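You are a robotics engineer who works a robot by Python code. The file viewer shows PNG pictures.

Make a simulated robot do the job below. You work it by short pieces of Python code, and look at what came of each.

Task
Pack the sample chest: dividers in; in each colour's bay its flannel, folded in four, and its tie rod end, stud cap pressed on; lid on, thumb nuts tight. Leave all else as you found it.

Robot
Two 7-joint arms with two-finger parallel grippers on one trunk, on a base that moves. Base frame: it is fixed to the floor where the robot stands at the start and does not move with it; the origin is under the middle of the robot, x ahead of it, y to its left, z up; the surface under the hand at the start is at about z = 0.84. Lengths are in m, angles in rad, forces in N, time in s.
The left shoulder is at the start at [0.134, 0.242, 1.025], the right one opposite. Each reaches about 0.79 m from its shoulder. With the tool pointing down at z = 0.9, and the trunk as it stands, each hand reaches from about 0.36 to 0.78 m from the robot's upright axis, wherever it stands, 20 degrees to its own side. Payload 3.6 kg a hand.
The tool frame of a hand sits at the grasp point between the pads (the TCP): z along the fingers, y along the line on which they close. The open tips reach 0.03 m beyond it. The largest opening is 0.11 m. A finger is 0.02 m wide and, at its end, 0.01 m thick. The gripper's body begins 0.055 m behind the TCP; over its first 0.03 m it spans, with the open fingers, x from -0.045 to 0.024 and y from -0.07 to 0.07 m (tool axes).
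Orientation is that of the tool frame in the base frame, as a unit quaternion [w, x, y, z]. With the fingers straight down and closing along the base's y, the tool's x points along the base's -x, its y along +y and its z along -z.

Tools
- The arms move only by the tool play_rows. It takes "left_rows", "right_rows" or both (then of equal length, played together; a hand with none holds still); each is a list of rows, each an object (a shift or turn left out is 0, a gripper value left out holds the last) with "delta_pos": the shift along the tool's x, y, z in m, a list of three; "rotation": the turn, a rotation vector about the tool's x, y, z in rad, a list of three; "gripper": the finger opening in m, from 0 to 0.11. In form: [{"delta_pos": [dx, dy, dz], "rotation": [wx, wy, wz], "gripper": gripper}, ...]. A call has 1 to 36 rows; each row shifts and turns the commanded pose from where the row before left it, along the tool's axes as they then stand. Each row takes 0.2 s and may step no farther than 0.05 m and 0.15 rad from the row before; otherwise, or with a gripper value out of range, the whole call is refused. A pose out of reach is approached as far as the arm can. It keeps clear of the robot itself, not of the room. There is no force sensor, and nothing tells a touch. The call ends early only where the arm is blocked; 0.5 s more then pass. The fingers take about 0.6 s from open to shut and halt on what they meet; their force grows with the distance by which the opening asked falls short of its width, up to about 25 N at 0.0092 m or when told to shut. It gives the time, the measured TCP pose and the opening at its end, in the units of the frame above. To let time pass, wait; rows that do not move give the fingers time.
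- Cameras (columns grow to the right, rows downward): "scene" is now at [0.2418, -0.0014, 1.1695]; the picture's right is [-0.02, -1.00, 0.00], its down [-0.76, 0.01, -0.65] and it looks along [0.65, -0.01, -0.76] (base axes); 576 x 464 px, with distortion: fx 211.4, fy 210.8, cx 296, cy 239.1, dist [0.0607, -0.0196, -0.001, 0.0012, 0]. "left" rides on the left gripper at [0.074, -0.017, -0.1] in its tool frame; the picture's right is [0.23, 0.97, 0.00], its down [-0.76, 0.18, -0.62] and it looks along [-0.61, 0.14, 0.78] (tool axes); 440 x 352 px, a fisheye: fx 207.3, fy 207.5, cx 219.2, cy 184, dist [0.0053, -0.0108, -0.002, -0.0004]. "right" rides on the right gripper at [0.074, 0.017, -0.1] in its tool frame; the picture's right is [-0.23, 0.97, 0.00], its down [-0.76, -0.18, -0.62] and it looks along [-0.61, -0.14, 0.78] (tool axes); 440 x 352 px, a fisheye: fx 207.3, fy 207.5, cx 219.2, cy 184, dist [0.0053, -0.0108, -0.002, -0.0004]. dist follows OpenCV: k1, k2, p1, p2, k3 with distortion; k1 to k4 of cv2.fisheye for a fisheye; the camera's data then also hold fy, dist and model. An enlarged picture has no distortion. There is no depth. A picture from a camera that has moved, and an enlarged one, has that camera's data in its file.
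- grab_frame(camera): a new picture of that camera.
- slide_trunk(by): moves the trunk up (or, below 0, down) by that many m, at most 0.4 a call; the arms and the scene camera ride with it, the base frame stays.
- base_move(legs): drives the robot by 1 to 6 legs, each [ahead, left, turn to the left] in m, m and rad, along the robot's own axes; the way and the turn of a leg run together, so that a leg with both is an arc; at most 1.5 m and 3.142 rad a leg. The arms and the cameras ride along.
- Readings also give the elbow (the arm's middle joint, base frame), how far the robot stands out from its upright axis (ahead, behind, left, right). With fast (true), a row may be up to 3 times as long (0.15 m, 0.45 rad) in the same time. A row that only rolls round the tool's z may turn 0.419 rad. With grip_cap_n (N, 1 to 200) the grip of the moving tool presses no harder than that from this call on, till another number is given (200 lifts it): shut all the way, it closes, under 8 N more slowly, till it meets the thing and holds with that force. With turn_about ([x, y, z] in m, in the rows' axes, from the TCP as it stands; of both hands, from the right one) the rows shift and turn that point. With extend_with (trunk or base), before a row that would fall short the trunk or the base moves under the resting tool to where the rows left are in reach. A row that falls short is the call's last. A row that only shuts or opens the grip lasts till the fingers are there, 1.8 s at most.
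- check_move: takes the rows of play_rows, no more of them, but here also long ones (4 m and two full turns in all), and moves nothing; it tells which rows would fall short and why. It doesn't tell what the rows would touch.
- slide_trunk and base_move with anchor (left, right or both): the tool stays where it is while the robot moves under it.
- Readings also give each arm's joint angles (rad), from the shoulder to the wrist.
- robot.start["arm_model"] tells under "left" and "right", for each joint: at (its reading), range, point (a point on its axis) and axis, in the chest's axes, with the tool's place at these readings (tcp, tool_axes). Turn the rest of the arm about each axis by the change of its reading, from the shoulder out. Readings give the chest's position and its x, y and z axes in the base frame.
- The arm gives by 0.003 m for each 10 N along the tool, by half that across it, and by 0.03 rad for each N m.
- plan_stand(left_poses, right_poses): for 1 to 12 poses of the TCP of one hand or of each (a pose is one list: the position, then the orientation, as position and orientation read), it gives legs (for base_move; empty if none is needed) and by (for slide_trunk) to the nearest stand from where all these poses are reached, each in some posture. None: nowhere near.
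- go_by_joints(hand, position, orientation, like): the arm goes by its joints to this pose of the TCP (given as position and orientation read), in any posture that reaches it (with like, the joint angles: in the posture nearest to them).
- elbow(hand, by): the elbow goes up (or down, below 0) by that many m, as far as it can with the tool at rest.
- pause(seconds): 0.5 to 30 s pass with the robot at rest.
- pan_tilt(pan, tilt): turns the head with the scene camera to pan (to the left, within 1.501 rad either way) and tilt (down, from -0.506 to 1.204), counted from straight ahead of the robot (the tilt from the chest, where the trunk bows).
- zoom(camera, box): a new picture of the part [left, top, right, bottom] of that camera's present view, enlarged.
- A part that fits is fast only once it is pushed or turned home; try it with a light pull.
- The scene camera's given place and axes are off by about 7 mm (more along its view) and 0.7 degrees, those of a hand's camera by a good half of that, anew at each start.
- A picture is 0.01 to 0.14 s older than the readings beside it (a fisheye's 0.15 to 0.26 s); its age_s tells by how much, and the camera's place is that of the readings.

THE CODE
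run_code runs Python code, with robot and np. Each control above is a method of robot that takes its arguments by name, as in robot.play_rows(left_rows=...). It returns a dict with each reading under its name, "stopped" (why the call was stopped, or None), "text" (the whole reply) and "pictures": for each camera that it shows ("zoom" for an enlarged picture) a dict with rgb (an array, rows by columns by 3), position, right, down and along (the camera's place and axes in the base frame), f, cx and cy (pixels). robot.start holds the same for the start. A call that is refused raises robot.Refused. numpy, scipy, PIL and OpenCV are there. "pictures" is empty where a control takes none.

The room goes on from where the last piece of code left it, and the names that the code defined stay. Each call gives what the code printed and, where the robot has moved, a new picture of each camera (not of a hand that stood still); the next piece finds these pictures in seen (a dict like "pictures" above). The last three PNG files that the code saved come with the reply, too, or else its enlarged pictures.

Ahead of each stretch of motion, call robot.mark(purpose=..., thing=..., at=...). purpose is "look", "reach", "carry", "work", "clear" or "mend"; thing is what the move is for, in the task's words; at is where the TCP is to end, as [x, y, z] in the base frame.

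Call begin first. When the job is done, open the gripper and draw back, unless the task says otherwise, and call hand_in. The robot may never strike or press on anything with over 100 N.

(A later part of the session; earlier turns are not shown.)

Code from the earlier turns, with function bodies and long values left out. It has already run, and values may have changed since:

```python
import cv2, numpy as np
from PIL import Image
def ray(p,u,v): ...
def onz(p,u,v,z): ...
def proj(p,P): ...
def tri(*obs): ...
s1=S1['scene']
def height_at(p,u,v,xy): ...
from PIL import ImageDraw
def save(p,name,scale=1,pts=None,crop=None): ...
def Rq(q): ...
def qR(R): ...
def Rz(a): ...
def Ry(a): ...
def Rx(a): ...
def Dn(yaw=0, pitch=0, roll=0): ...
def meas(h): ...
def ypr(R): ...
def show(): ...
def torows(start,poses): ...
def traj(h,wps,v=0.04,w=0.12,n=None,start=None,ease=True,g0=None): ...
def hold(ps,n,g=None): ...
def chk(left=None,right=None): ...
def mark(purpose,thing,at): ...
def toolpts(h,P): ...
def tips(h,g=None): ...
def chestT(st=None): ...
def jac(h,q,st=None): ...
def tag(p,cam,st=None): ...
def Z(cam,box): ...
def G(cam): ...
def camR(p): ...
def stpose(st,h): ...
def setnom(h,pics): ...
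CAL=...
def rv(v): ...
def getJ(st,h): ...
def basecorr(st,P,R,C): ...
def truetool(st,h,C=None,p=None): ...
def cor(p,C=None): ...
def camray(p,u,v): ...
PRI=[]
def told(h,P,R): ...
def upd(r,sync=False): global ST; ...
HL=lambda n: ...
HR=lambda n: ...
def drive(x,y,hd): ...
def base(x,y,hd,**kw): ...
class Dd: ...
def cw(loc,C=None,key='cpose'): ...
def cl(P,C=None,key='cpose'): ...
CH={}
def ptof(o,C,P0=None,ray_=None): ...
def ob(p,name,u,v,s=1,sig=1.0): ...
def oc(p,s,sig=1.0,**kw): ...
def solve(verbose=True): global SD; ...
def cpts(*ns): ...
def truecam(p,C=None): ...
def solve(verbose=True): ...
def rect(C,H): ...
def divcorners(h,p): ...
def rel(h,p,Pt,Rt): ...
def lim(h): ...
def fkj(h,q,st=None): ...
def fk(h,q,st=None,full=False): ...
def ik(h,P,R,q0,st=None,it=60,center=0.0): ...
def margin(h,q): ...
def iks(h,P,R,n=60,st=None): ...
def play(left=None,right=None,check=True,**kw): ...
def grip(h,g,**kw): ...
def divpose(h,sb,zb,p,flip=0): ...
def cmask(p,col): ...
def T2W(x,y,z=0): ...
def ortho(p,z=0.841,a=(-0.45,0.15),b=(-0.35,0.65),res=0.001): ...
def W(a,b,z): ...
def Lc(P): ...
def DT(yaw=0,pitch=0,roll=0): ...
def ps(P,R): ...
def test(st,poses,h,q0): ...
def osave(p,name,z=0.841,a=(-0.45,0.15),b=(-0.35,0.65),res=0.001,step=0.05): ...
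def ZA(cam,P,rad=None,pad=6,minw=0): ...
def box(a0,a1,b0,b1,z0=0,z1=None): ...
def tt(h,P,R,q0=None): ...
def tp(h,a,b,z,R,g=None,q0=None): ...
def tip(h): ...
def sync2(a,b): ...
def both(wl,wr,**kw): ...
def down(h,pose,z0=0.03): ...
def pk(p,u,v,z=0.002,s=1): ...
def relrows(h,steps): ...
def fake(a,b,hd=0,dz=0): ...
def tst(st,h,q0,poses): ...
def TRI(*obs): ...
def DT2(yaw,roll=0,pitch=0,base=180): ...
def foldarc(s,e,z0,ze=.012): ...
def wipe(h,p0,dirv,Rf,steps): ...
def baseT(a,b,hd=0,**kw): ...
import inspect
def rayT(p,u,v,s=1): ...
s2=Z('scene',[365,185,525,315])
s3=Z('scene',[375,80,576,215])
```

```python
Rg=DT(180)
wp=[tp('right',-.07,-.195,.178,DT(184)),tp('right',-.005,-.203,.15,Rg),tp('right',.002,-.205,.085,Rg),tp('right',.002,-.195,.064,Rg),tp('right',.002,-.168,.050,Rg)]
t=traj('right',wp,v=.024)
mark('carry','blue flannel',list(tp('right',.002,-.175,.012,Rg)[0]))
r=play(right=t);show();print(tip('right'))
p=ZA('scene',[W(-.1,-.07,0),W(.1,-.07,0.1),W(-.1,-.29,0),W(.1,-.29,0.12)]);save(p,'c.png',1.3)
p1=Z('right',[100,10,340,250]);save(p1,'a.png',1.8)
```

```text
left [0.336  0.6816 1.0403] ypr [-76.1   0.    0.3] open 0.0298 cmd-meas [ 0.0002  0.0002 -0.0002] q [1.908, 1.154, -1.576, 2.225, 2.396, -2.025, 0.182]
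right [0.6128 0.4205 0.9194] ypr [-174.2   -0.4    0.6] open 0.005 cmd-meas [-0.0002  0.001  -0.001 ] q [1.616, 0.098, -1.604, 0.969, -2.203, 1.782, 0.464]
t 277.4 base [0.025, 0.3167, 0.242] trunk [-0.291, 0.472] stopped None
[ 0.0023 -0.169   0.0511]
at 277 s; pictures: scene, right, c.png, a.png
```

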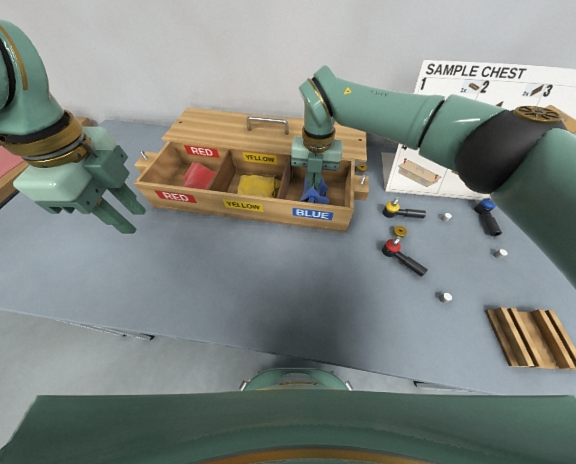

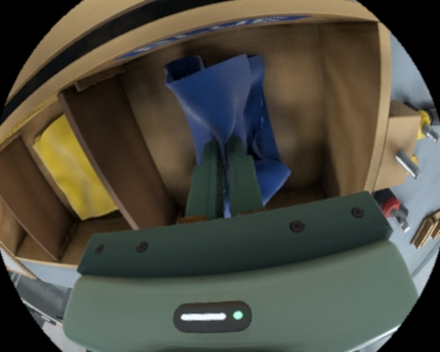

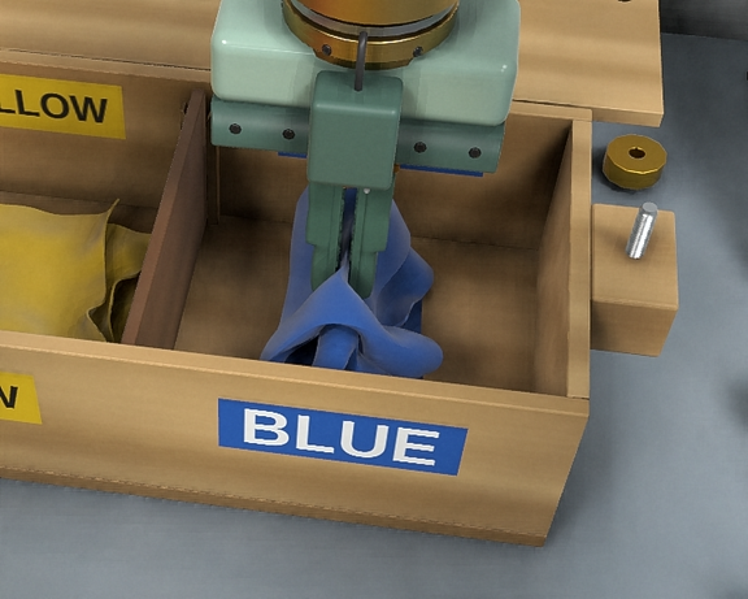

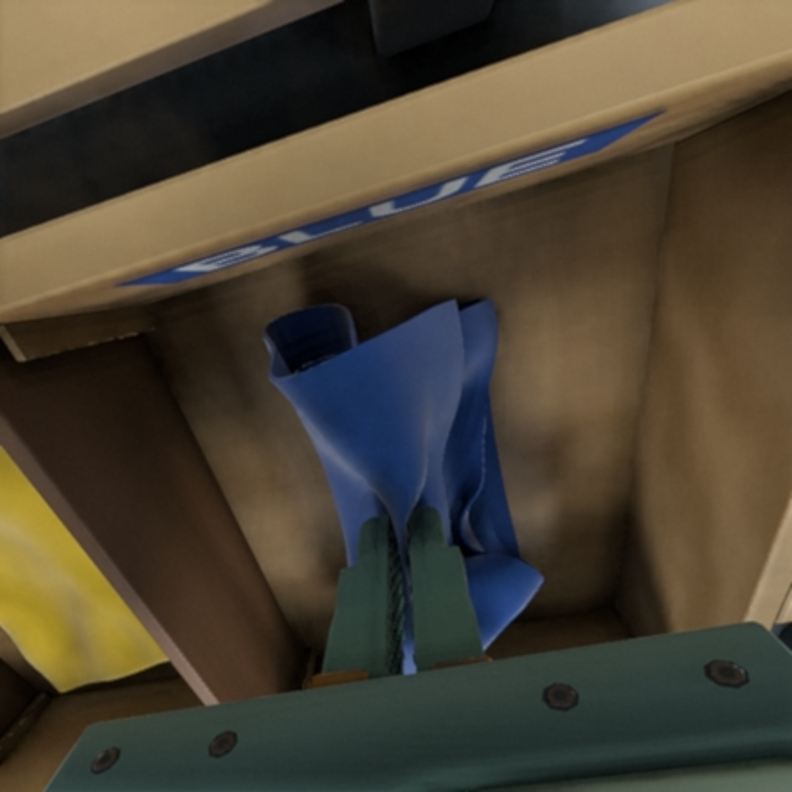

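```python
wp=[tp('right',.002,b,z,Rg) for b,z in[(-.168,.041),(-.174,.031),(-.182,.021)]]
r=play(right=traj('right',wp,v=.012));show();print(tip('right'))
p=ZA('scene',[W(-.1,-.07,0),W(.1,-.07,0.1),W(-.1,-.29,0),W(.1,-.29,0.12)]);save(p,'c.png',1.3)
p1=Z('right',[100,10,340,250]);save(p1,'a.png',1.8)
osave(p1,'b.png',0.8398+.014,(-.1,.1),(-.28,-.07),0.0005)
```

```text
left [0.3358 0.6816 1.0404] ypr [-76.1   0.    0.3] open 0.0298 cmd-meas [ 0.0004  0.0002 -0.0003] q [1.908, 1.154, -1.576, 2.225, 2.396, -2.025, 0.182]
right [0.6135 0.4069 0.8908] ypr [-174.2   -0.4    0.5] open 0.005 cmd-meas [ 0.0003  0.0007 -0.0014] q [1.564, 0.134, -1.609, 0.993, -2.215, 1.728, 0.482]
t 278.7 base [0.025, 0.3167, 0.242] trunk [-0.291, 0.472] stopped None
[ 0.0018 -0.1827  0.0224]
at 279 s; pictures: scene, right, c.png, a.png, b.png
```

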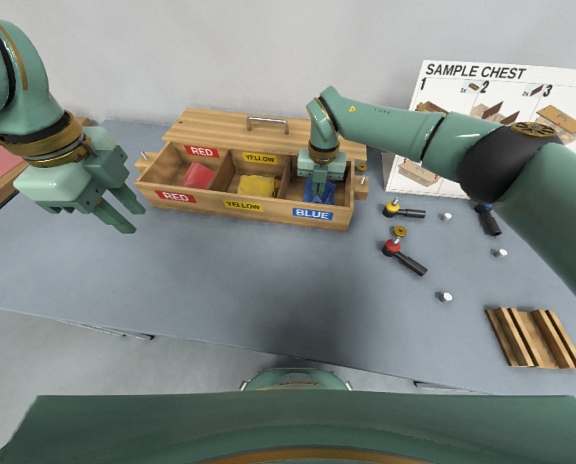

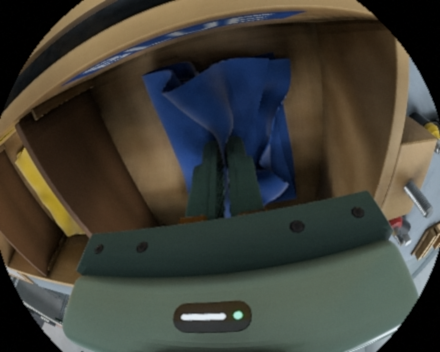

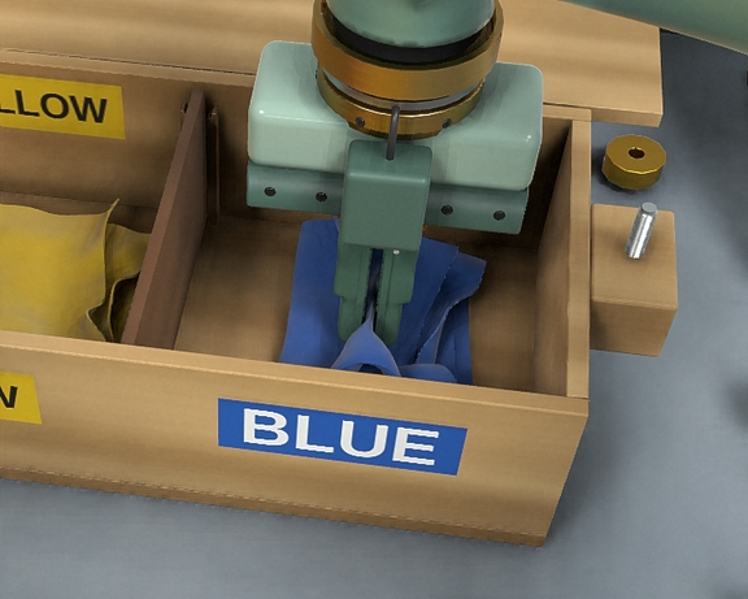

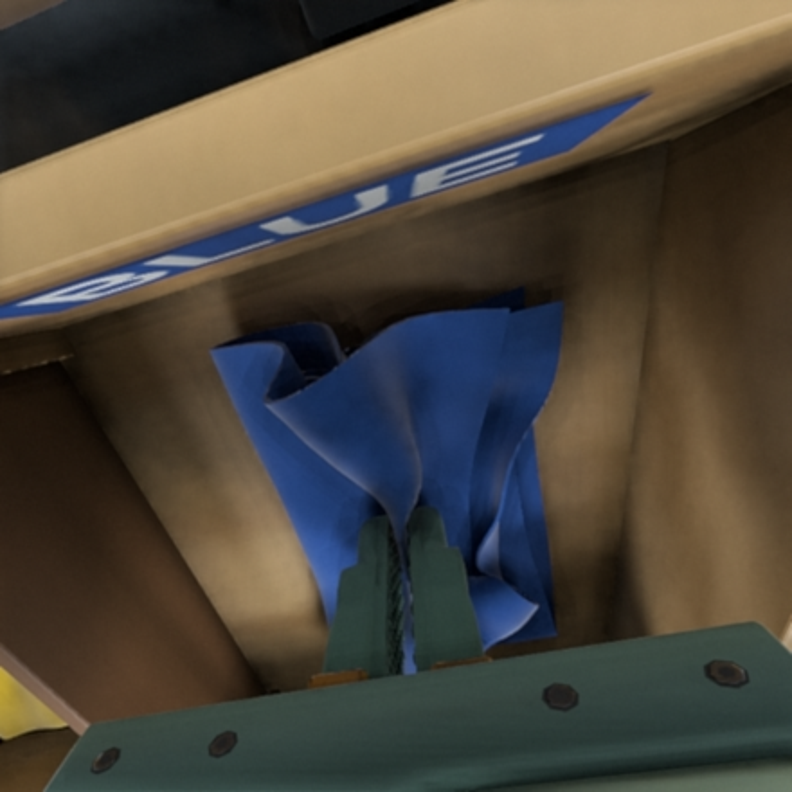

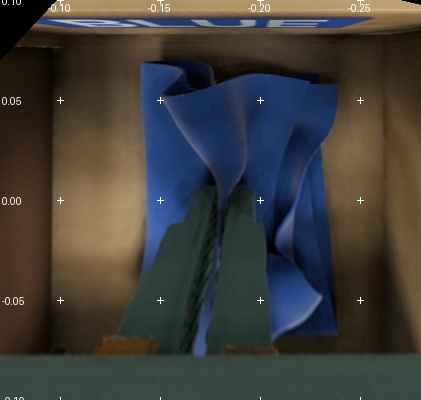

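```python
seq=[(-.182,.015,None),(-.182,.0115,None),(-.181,.0115,.015),(-.179,.0115,.027),(-.176,.0115,.039),(-.1735,.0115,.051),(-.171,.0115,.063),(-.171,.0115,.063),(-.171,.02,.063)]
B=[tp('right',.002,b,z,Rg,g) for b,z,g in seq]
mark('work','blue flannel',list(B[-2][0]))
r=play(right=B[:-1]);show();print(tip('right'))
p1=Z('right',[90,10,350,270]);save(p1,'a.png',1.5)
osave(p1,'b.png',0.8398+.014,(-.1,.1),(-.28,-.07),0.0005)
```

```text
left [0.3357 0.6814 1.0405] ypr [-76.1   0.    0.3] open 0.0298 cmd-meas [ 0.0005  0.0004 -0.0004] q [1.908, 1.154, -1.576, 2.225, 2.396, -2.025, 0.182]
right [0.6127 0.417  0.8815] ypr [-174.4   -0.1    0.8] open 0.0626 cmd-meas [ 0.0001  0.0016 -0.0015] q [1.55, 0.084, -1.614, 0.922, -2.213, 1.716, 0.471]
t 280.3 base [0.025, 0.3167, 0.242] trunk [-0.291, 0.472] stopped None
[ 0.0017 -0.1727  0.013 ]
at 280 s; pictures: scene, right, a.png, b.png
```

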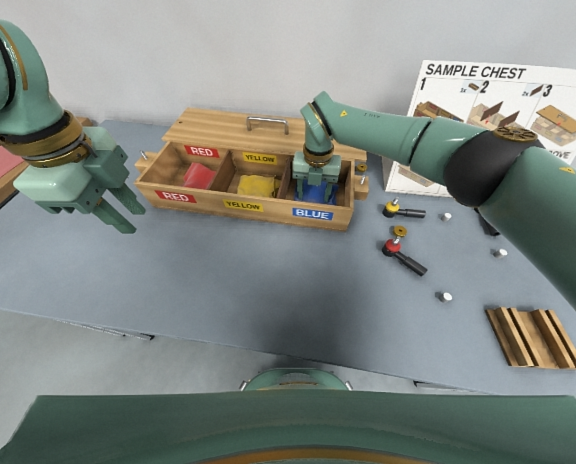

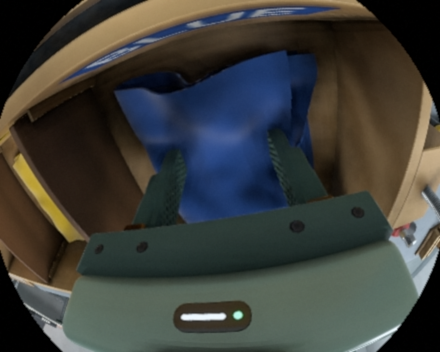

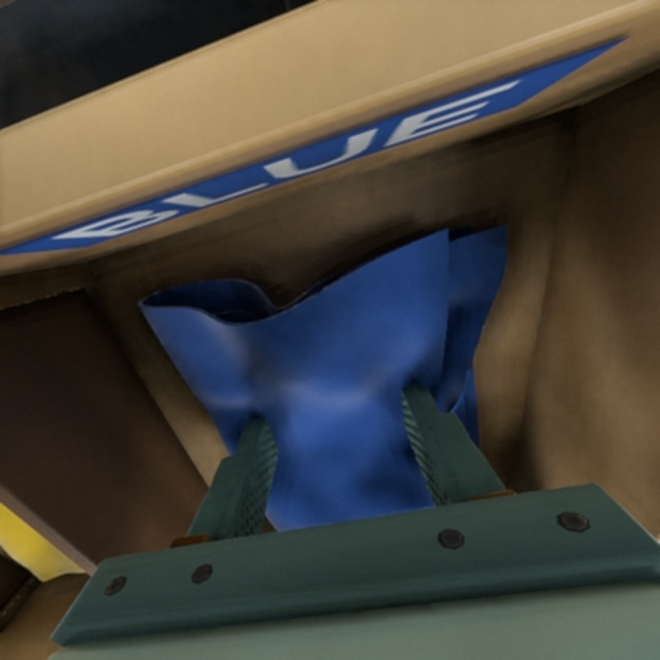

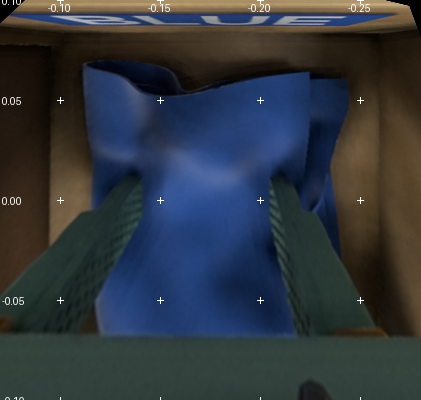

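```python
t=traj('right',[tp('right',.002,-.171,.03,Rg),tp('right',-.005,-.18,.10,Rg),tp('right',-.02,-.215,.14,Rg,.05)],v=.03)
mark('clear','blue flannel',list(t[-1][0]))
r=play(right=t);show();print(tip('right'))
p1=ZA('right',[W(-.09,-.09,0),W(.09,-.09,0),W(-.09,-.265,0),W(.09,-.265,0)]);save(p1,'a.png',1.8)
osave(p1,'b.png',0.8398+.016,(-.1,.1),(-.28,-.07),0.0004)
p=ZA('scene',[W(-.1,-.07,0),W(.1,-.07,0.1),W(-.1,-.29,0),W(.1,-.29,0.12)]);save(p,'c.png',1.3)
```

```text
left [0.336  0.6818 1.0402] ypr [-76.    0.1   0.2] open 0.0298 cmd-meas [ 0.0002  0.     -0.0001] q [1.909, 1.155, -1.576, 2.225, 2.4, -2.026, 0.183]
right [0.5957 0.371  1.0082] ypr [-174.4   -0.1    0.6] open 0.0499 cmd-meas [-0.0005  0.0013 -0.0005] q [1.775, 0.311, -1.567, 1.295, -2.18, 1.963, 0.487]
t 282.1 base [0.025, 0.3167, 0.242] trunk [-0.291, 0.472] stopped None
[-0.0197 -0.2164  0.1405]
at 282 s; pictures: scene, right, a.png, b.png, c.png
```

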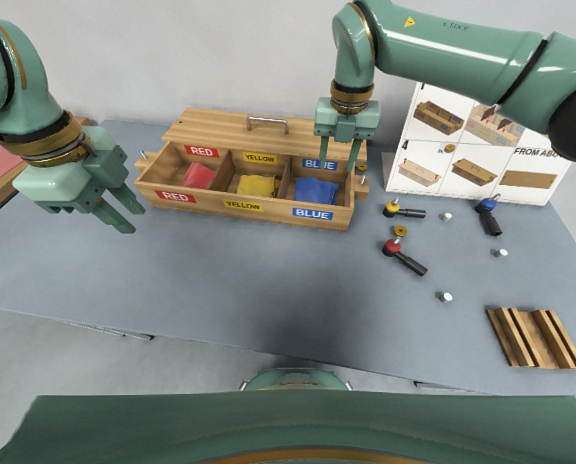

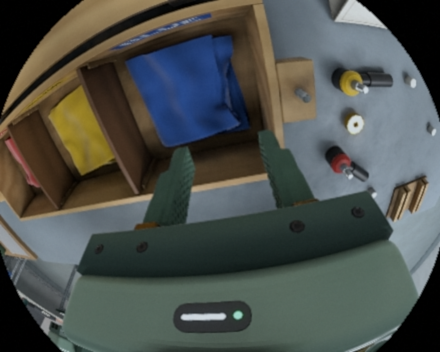

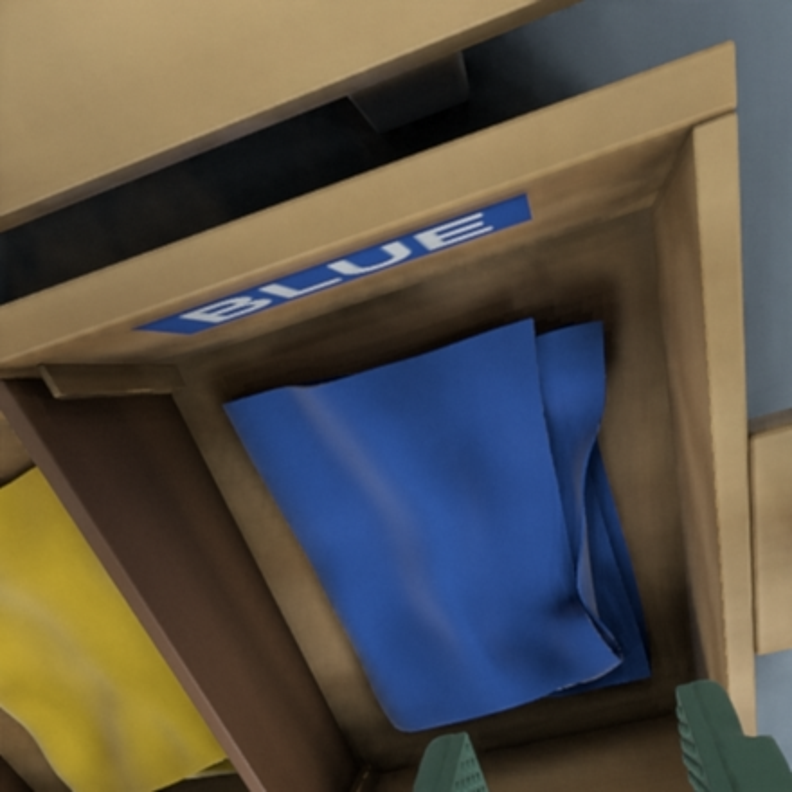

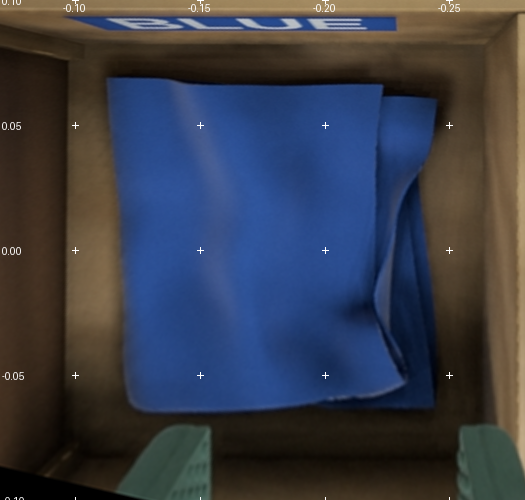

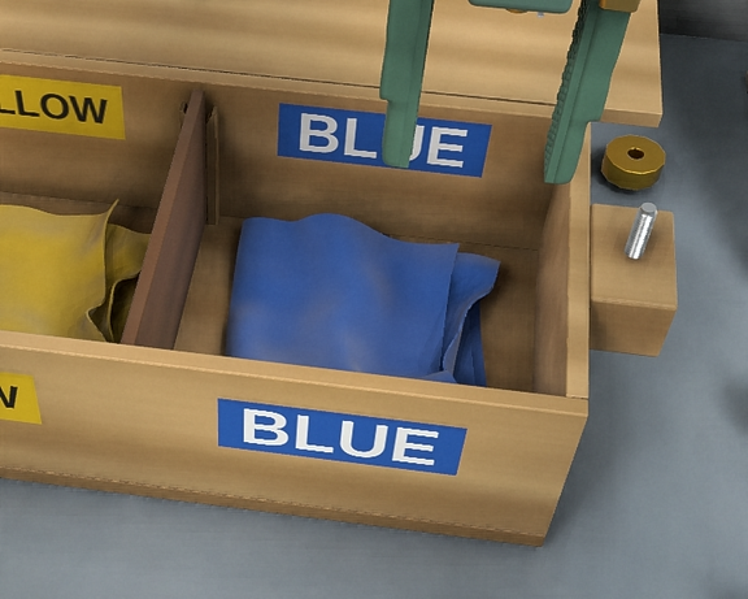

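```python
sA=Z('scene',[372,190,468,267]);save(sA,'a.png',2)
rA=Z('right',[322,60,432,190]);save(rA,'b.png',2.2)
rB=Z('right',[250,40,340,140]);save(rB,'c.png',1.5,pts=proj(cor(rB),cpts(*CH)))
```

```text
at 282 s; pictures: a.png, b.png, c.png
```

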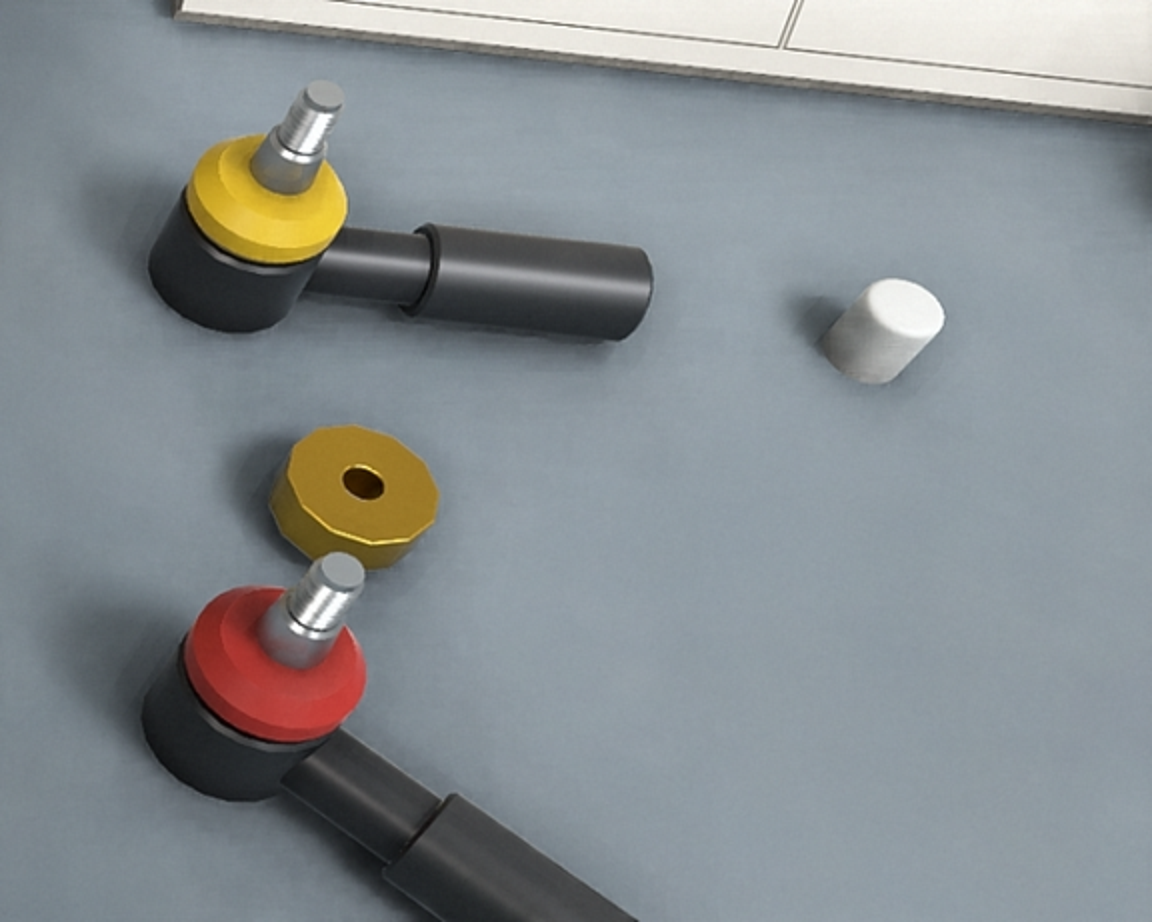

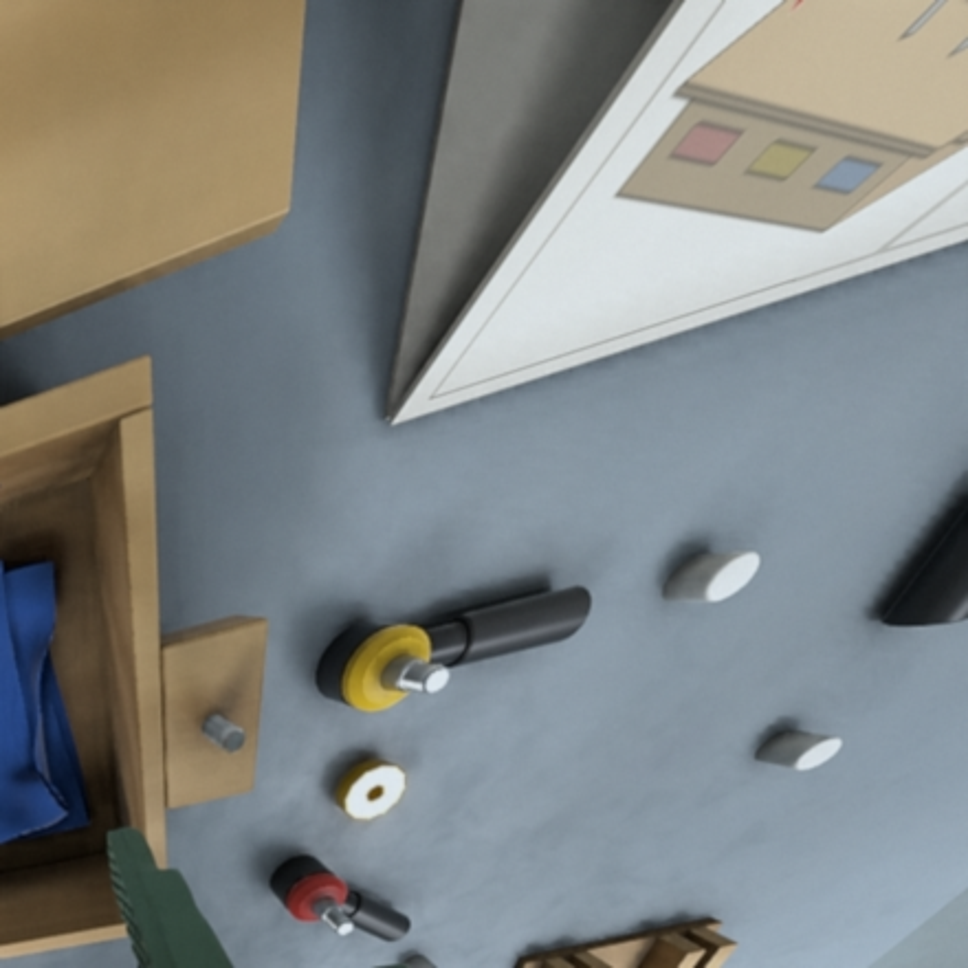

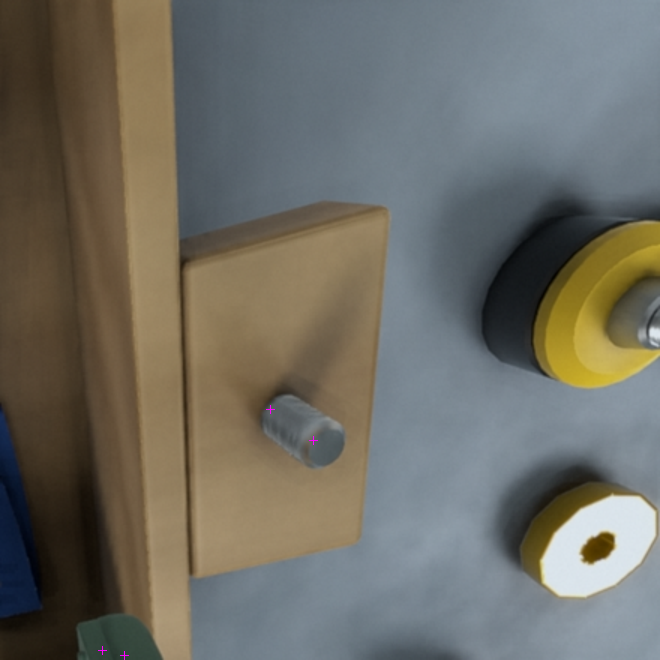

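```python
sC=Z('scene',[265,140,385,236]);save(sC,'a.png',2,pts=proj(cor(sC),cpts(*CH)))
sD=Z('scene',[125,105,265,217]);save(sD,'b.png',2,pts=proj(cor(sD),cpts(*CH)))
rC=Z('right',[110,0,320,210]);save(rC,'c.png',2.4,pts=proj(cor(rC),cpts(*CH)))
for p_,s_ in((sC,2),(sD,2),(rC,2.4)):
    uv=(proj(cor(p_),cpts(*CH))+.5)*s_-.5;H_,W_=p_['rgb'].shape[:2]
    print({n:tuple(int(round(x)) for x in u) for n,u in zip(CH,uv) if 0<u[0]<W_*s_ and 0<u[1]<H_*s_})
```

```text
{'iYTR': (106, 147), 'iYBR': (113, 231), 'oBTL': (265, 643), 'iBTL': (359, 172), 'oBTR': (664, 689), 'iBTR': (699, 205), 'oBBL': (266, 719), 'iBBL': (357, 256), 'oBBR': (646, 764), 'iBBR': (683, 289), 'otnr': (857, 670), 'obnr': (783, 879), 'itnr': (821, 640), 'ibnr': (759, 830), 'sbnr': (142, 734), 'stnr': (124, 577), 'otfr': (857, 182), 'obfr': (794, 412), 'itfr': (827, 197), 'ibfr': (773, 405), 'sbfr': (233, 364), 'stfr': (230, 178), 'studTr': (952, 338), 'studBr': (928, 408)}
{'oRTL': (231, 703), 'iRTL': (472, 332), 'oRTR': (543, 739), 'iRTR': (741, 358), 'oRBL': (282, 771), 'iRBL': (507, 405), 'oRBR': (581, 807), 'iRBR': (766, 431), 'oYTL': (786, 768), 'iYTL': (951, 379), 'oYTR': (1114, 806), 'oYBL': (814, 835), 'iYBL': (968, 452), 'oYBR': (1127, 872), 'otnl': (68, 650), 'obnl': (228, 844), 'itnl': (109, 634), 'ibnl': (248, 810), 'sbnl': (747, 852), 'stnl': (675, 713), 'otfl': (358, 289), 'obfl': (464, 492), 'itfl': (369, 305), 'ibfl': (465, 488), 'sbfl': (888, 546), 'stfl': (846, 384), 'studTl': (130, 384), 'studBl': (171, 446)}
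{'oYTL': (26, 1034), 'oYTR': (227, 997), 'oYBL': (66, 990), 'oYBR': (253, 953), 'oBTL': (394, 966), 'iBTL': (84, 401), 'oBTR': (638, 921), 'iBTR': (508, 252), 'oBBL': (408, 923), 'iBBL': (150, 406), 'oBBR': (631, 879), 'iBBR': (516, 281), 'sbnl': (20, 936), 'otnr': (763, 922), 'obnr': (716, 811), 'itnr': (738, 907), 'ibnr': (700, 808), 'sbnr': (333, 870), 'stnr': (290, 966), 'otfr': (730, 90), 'obfr': (666, 222), 'itfr': (687, 178), 'ibfr': (644, 266), 'sbfr': (124, 475), 'studTr': (857, 651), 'studBr': (825, 629)}
at 282 s; pictures: a.png, b.png, c.png
```

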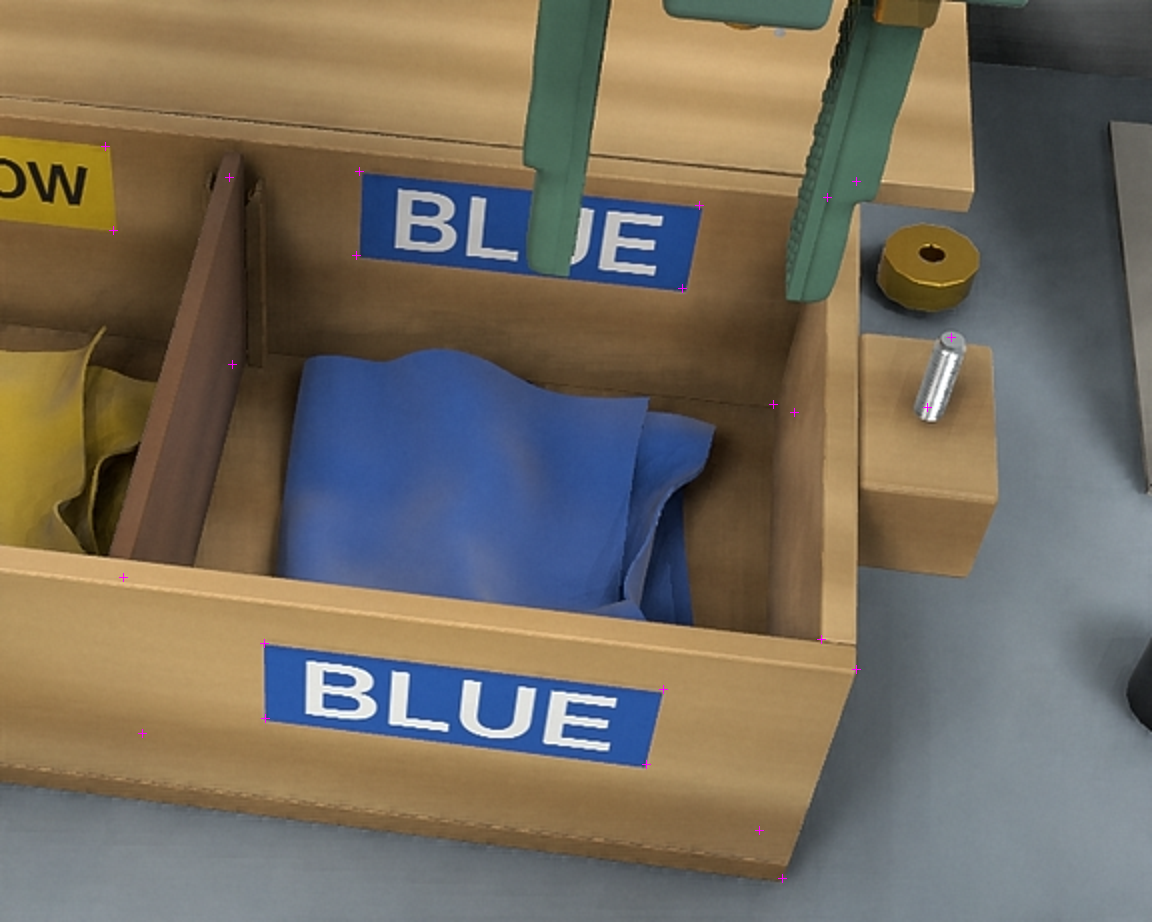

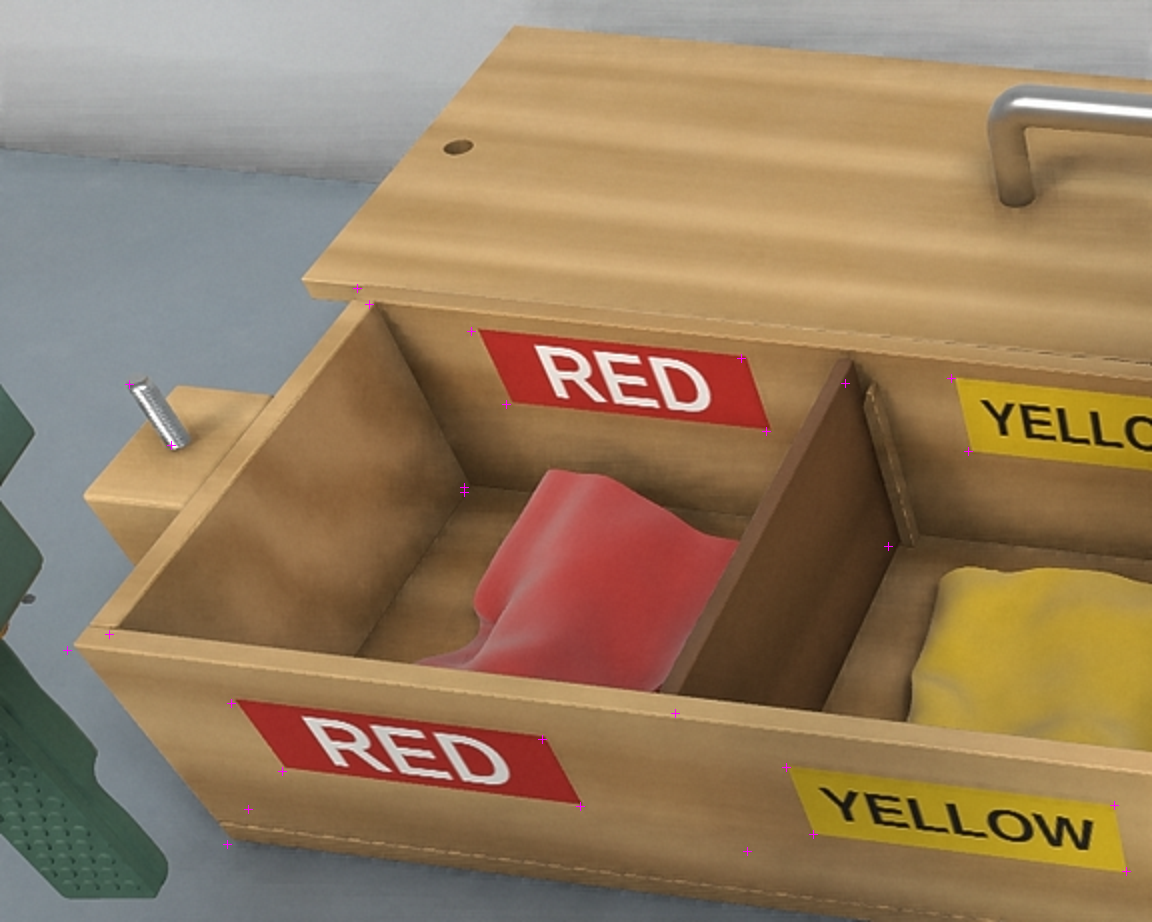

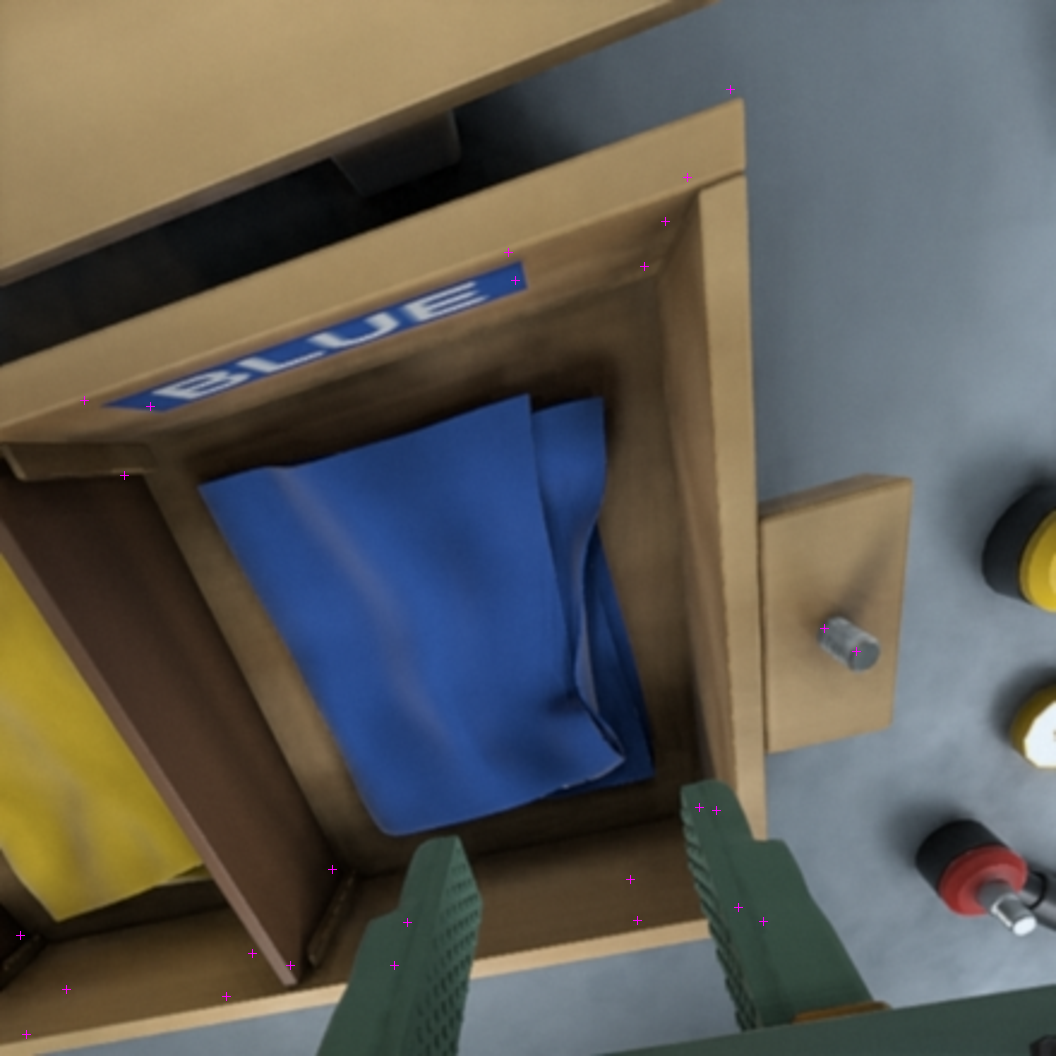

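```python
oc(sC,2,iYTR=(108,147),iYBR=(115,231),iBTL=(362,173),iBTR=(702,207),iBBL=(360,257),iBBR=(685,291),oBTL=(264,644),oBTR=(664,691),oBBL=(265,720),oBBR=(646,766),otnr=(856,672),obnr=(783,881),studTr=(953,340))
oc(sD,2,oRTL=(235,699),oRTR=(546,737),oRBL=(287,768),oRBR=(583,804),iRTL=(478,329),iRTR=(745,356),iRBL=(513,402),iRBR=(770,430),oYTL=(787,766),oYTR=(1116,805),iYTL=(955,378),iYBL=(971,451),otnl=(74,645),studTl=(137,382))
oc(rC,2.4,otfr=(743,98),itfr=(699,190),iBTL=(103,405),iBTR=(522,261),iBBL=(163,411),iBBR=(527,290),studTr=(865,654))
for n,uv in dict(ystud=(324,97),rstud=(342,571),nut1=(363,482),cap1=(905,307)).items(): ob(sA,n,*uv,2)
for n,uv in dict(ystud=(436,680),rstud=(345,928),nut1=(375,792),cap1=(733,576),cap2=(818,753)).items(): ob(rA,n,*uv,2.2)
ob(sC,'nut2',932,252,2)
sB=Z('scene',[440,185,536,262]);save(sB,'a.png',2)
sE=Z('scene',[395,245,491,322]);save(sE,'b.png',2)
rD=Z('right',[385,30,440,150]);save(rD,'c.png',2)
```

```text
at 282 s; pictures: a.png, b.png, c.png
```

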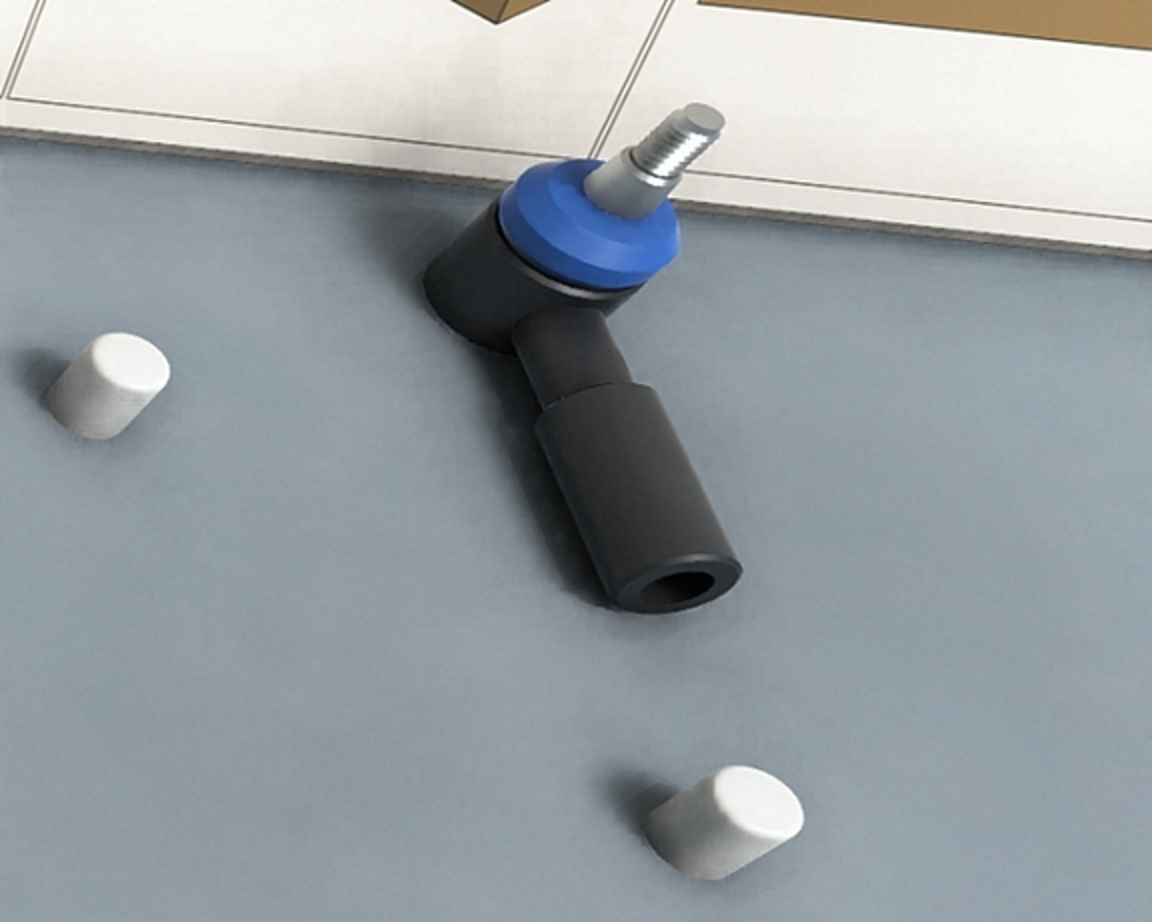

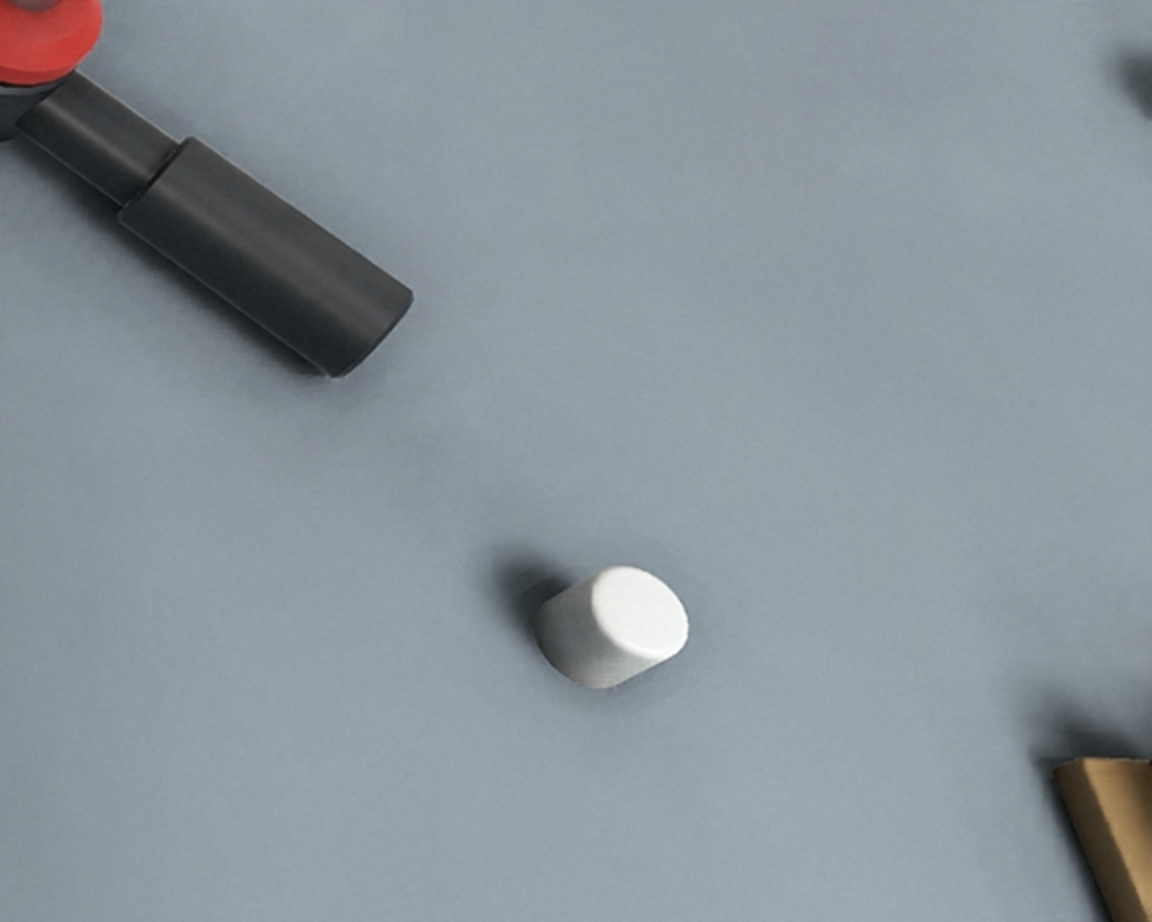

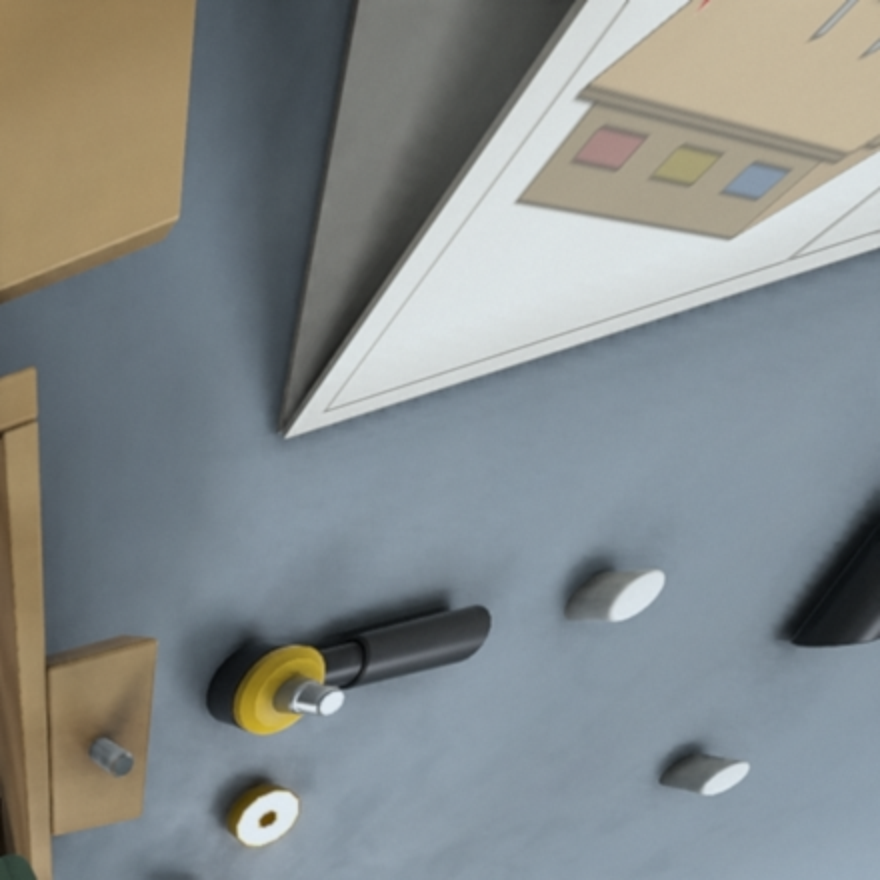

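```python
for n,uv in dict(bstud=(704,117),cap1=(130,361),cap2=(759,803)).items(): ob(sB,n,*uv,2)
ob(sE,'cap3',641,612,2)
PRI.append(lambda C:np.array([C['cap1'][2]-C['cap2'][2],C['cap1'][2]-C['cap3'][2],C['ystud'][2]-C['rstud'][2],C['ystud'][2]-C['bstud'][2],C['nut1'][2]-C['nut2'][2]])/0.0002)
import time;t0=time.time()
solve(['b4','cpose','scene','right','qright','escene282.1'])
print(time.time()-t0)
for n in('ystud','rstud','bstud','cap1','cap2','cap3','nut1','nut2'): print(n,Lc(CAL[n]),SD[n])
print(CAL['eright282.1'])
```

```text
chi2 130.7 nobs 270 bad []
scene [-0.0053  0.0011  0.0091  0.0063  0.0045 -0.0029] +- [0.0006 0.0007 0.0008 0.0012 0.0012 0.0013]
right [-0.0035  0.002   0.0002 -0.0023 -0.005  -0.0036] +- [0.0003 0.0005 0.0007 0.0023 0.0019 0.0021]
qright [ 0.0006  0.0038  0.0092 -0.0018  0.0017 -0.0006 -0.001 ] +- [0.0021 0.0022 0.0017 0.0023 0.0019 0.0024 0.0027]
escene282.1 [-0.0001 -0.0001  0.0001 -0.0003 -0.0002 -0.0001] +- [0.0003 0.0003 0.0003 0.0008 0.0007 0.0009]
b4 [ 0.0003 -0.0022  0.0044] +- [0.0009 0.0011 0.0016]
cpose [0.596  0.5872 0.0936 0.8404] +- [0.001  0.001  0.0019 0.0011]
5.587364435195923
ystud [-0.0116 -0.3855  0.0619] [0.0012 0.0011 0.0012]
rstud [-0.137  -0.3761  0.0619] [0.001  0.0008 0.0012]
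bstud [ 0.0367 -0.634   0.0619] [0.0019 0.0017 0.0012]
cap1 [-0.0102 -0.5313  0.0169] [0.0018 0.0015 0.0019]
cap2 [-0.1089 -0.6299  0.0169] [0.0017 0.0019 0.0019]
cap3 [-0.2408 -0.4804  0.0169] [0.0013 0.0013 0.0019]
nut1 [-0.0789 -0.4048  0.0162] [0.0011 0.0009 0.0013]
nut2 [ 0.162  -0.311   0.0162] [0.0018 0.0013 0.0013]
[ 0.0003  0.0006 -0.0001  0.0012 -0.0006 -0.0009]
at 282 s; pictures: none, as the robot has not moved
```

```python
def circ(c,r,n=48,ax=None):
    t=np.linspace(0,2*np.pi,n+1)
    if ax is None: e1,e2=np.array([1,0,0.]),np.array([0,1,0.])
    else:
        ax=np.array(ax,float);ax/=np.linalg.norm(ax);e1=np.cross(ax,[0.3,0.2,1] if abs(ax[2])<.9 else [1,0,0]);e1/=np.linalg.norm(e1);e2=np.cross(ax,e1)
    return np.array(c)+r*(np.outer(np.cos(t),e1)+np.outer(np.sin(t),e2))
def over(p,name,s,curves,crop=None):
    im=Image.fromarray(p['rgb']);x0=y0=0
    if crop: im=im.crop(crop);x0,y0=crop[:2]
    im=im.resize((int(im.width*s),int(im.height*s)),Image.BICUBIC);d=ImageDraw.Draw(im);c=cor(p)
    for cv in curves:
        uv=(proj(c,cv)-[x0,y0]+.5)*s-.5
        for u,v in uv: d.ellipse([u-.8,v-.8,u+.8,v+.8],fill=(255,0,255))
    im.save(name)
z0=CAL['T'][3]
def at(n,z): return np.array([CAL[n][0],CAL[n][1],z0+z])
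def rodc(n): return [circ(at(n,.0619),.0045,24),circ(at(n,.048),.005,24),circ(at(n,.0006),.017),circ(at(n,.024),.017)]
def capc(n): return [circ(at(n,.0169),.008,30),circ(at(n,.0006),.008,30)]
def nutc(n): return [circ(at(n,.0162),.016),circ(at(n,.0006),.016),circ(at(n,.0162),.004,20)]
cv=rodc('ystud')+rodc('rstud')+rodc('bstud')+capc('cap1')+capc('cap2')+capc('cap3')+nutc('nut1')+nutc('nut2')
over(sA,'a.png',2,cv);over(sB,'b.png',2,cv);over(sE,'c.png',2,cv)
```

```text
at 282 s; pictures: a.png, b.png, c.png
```

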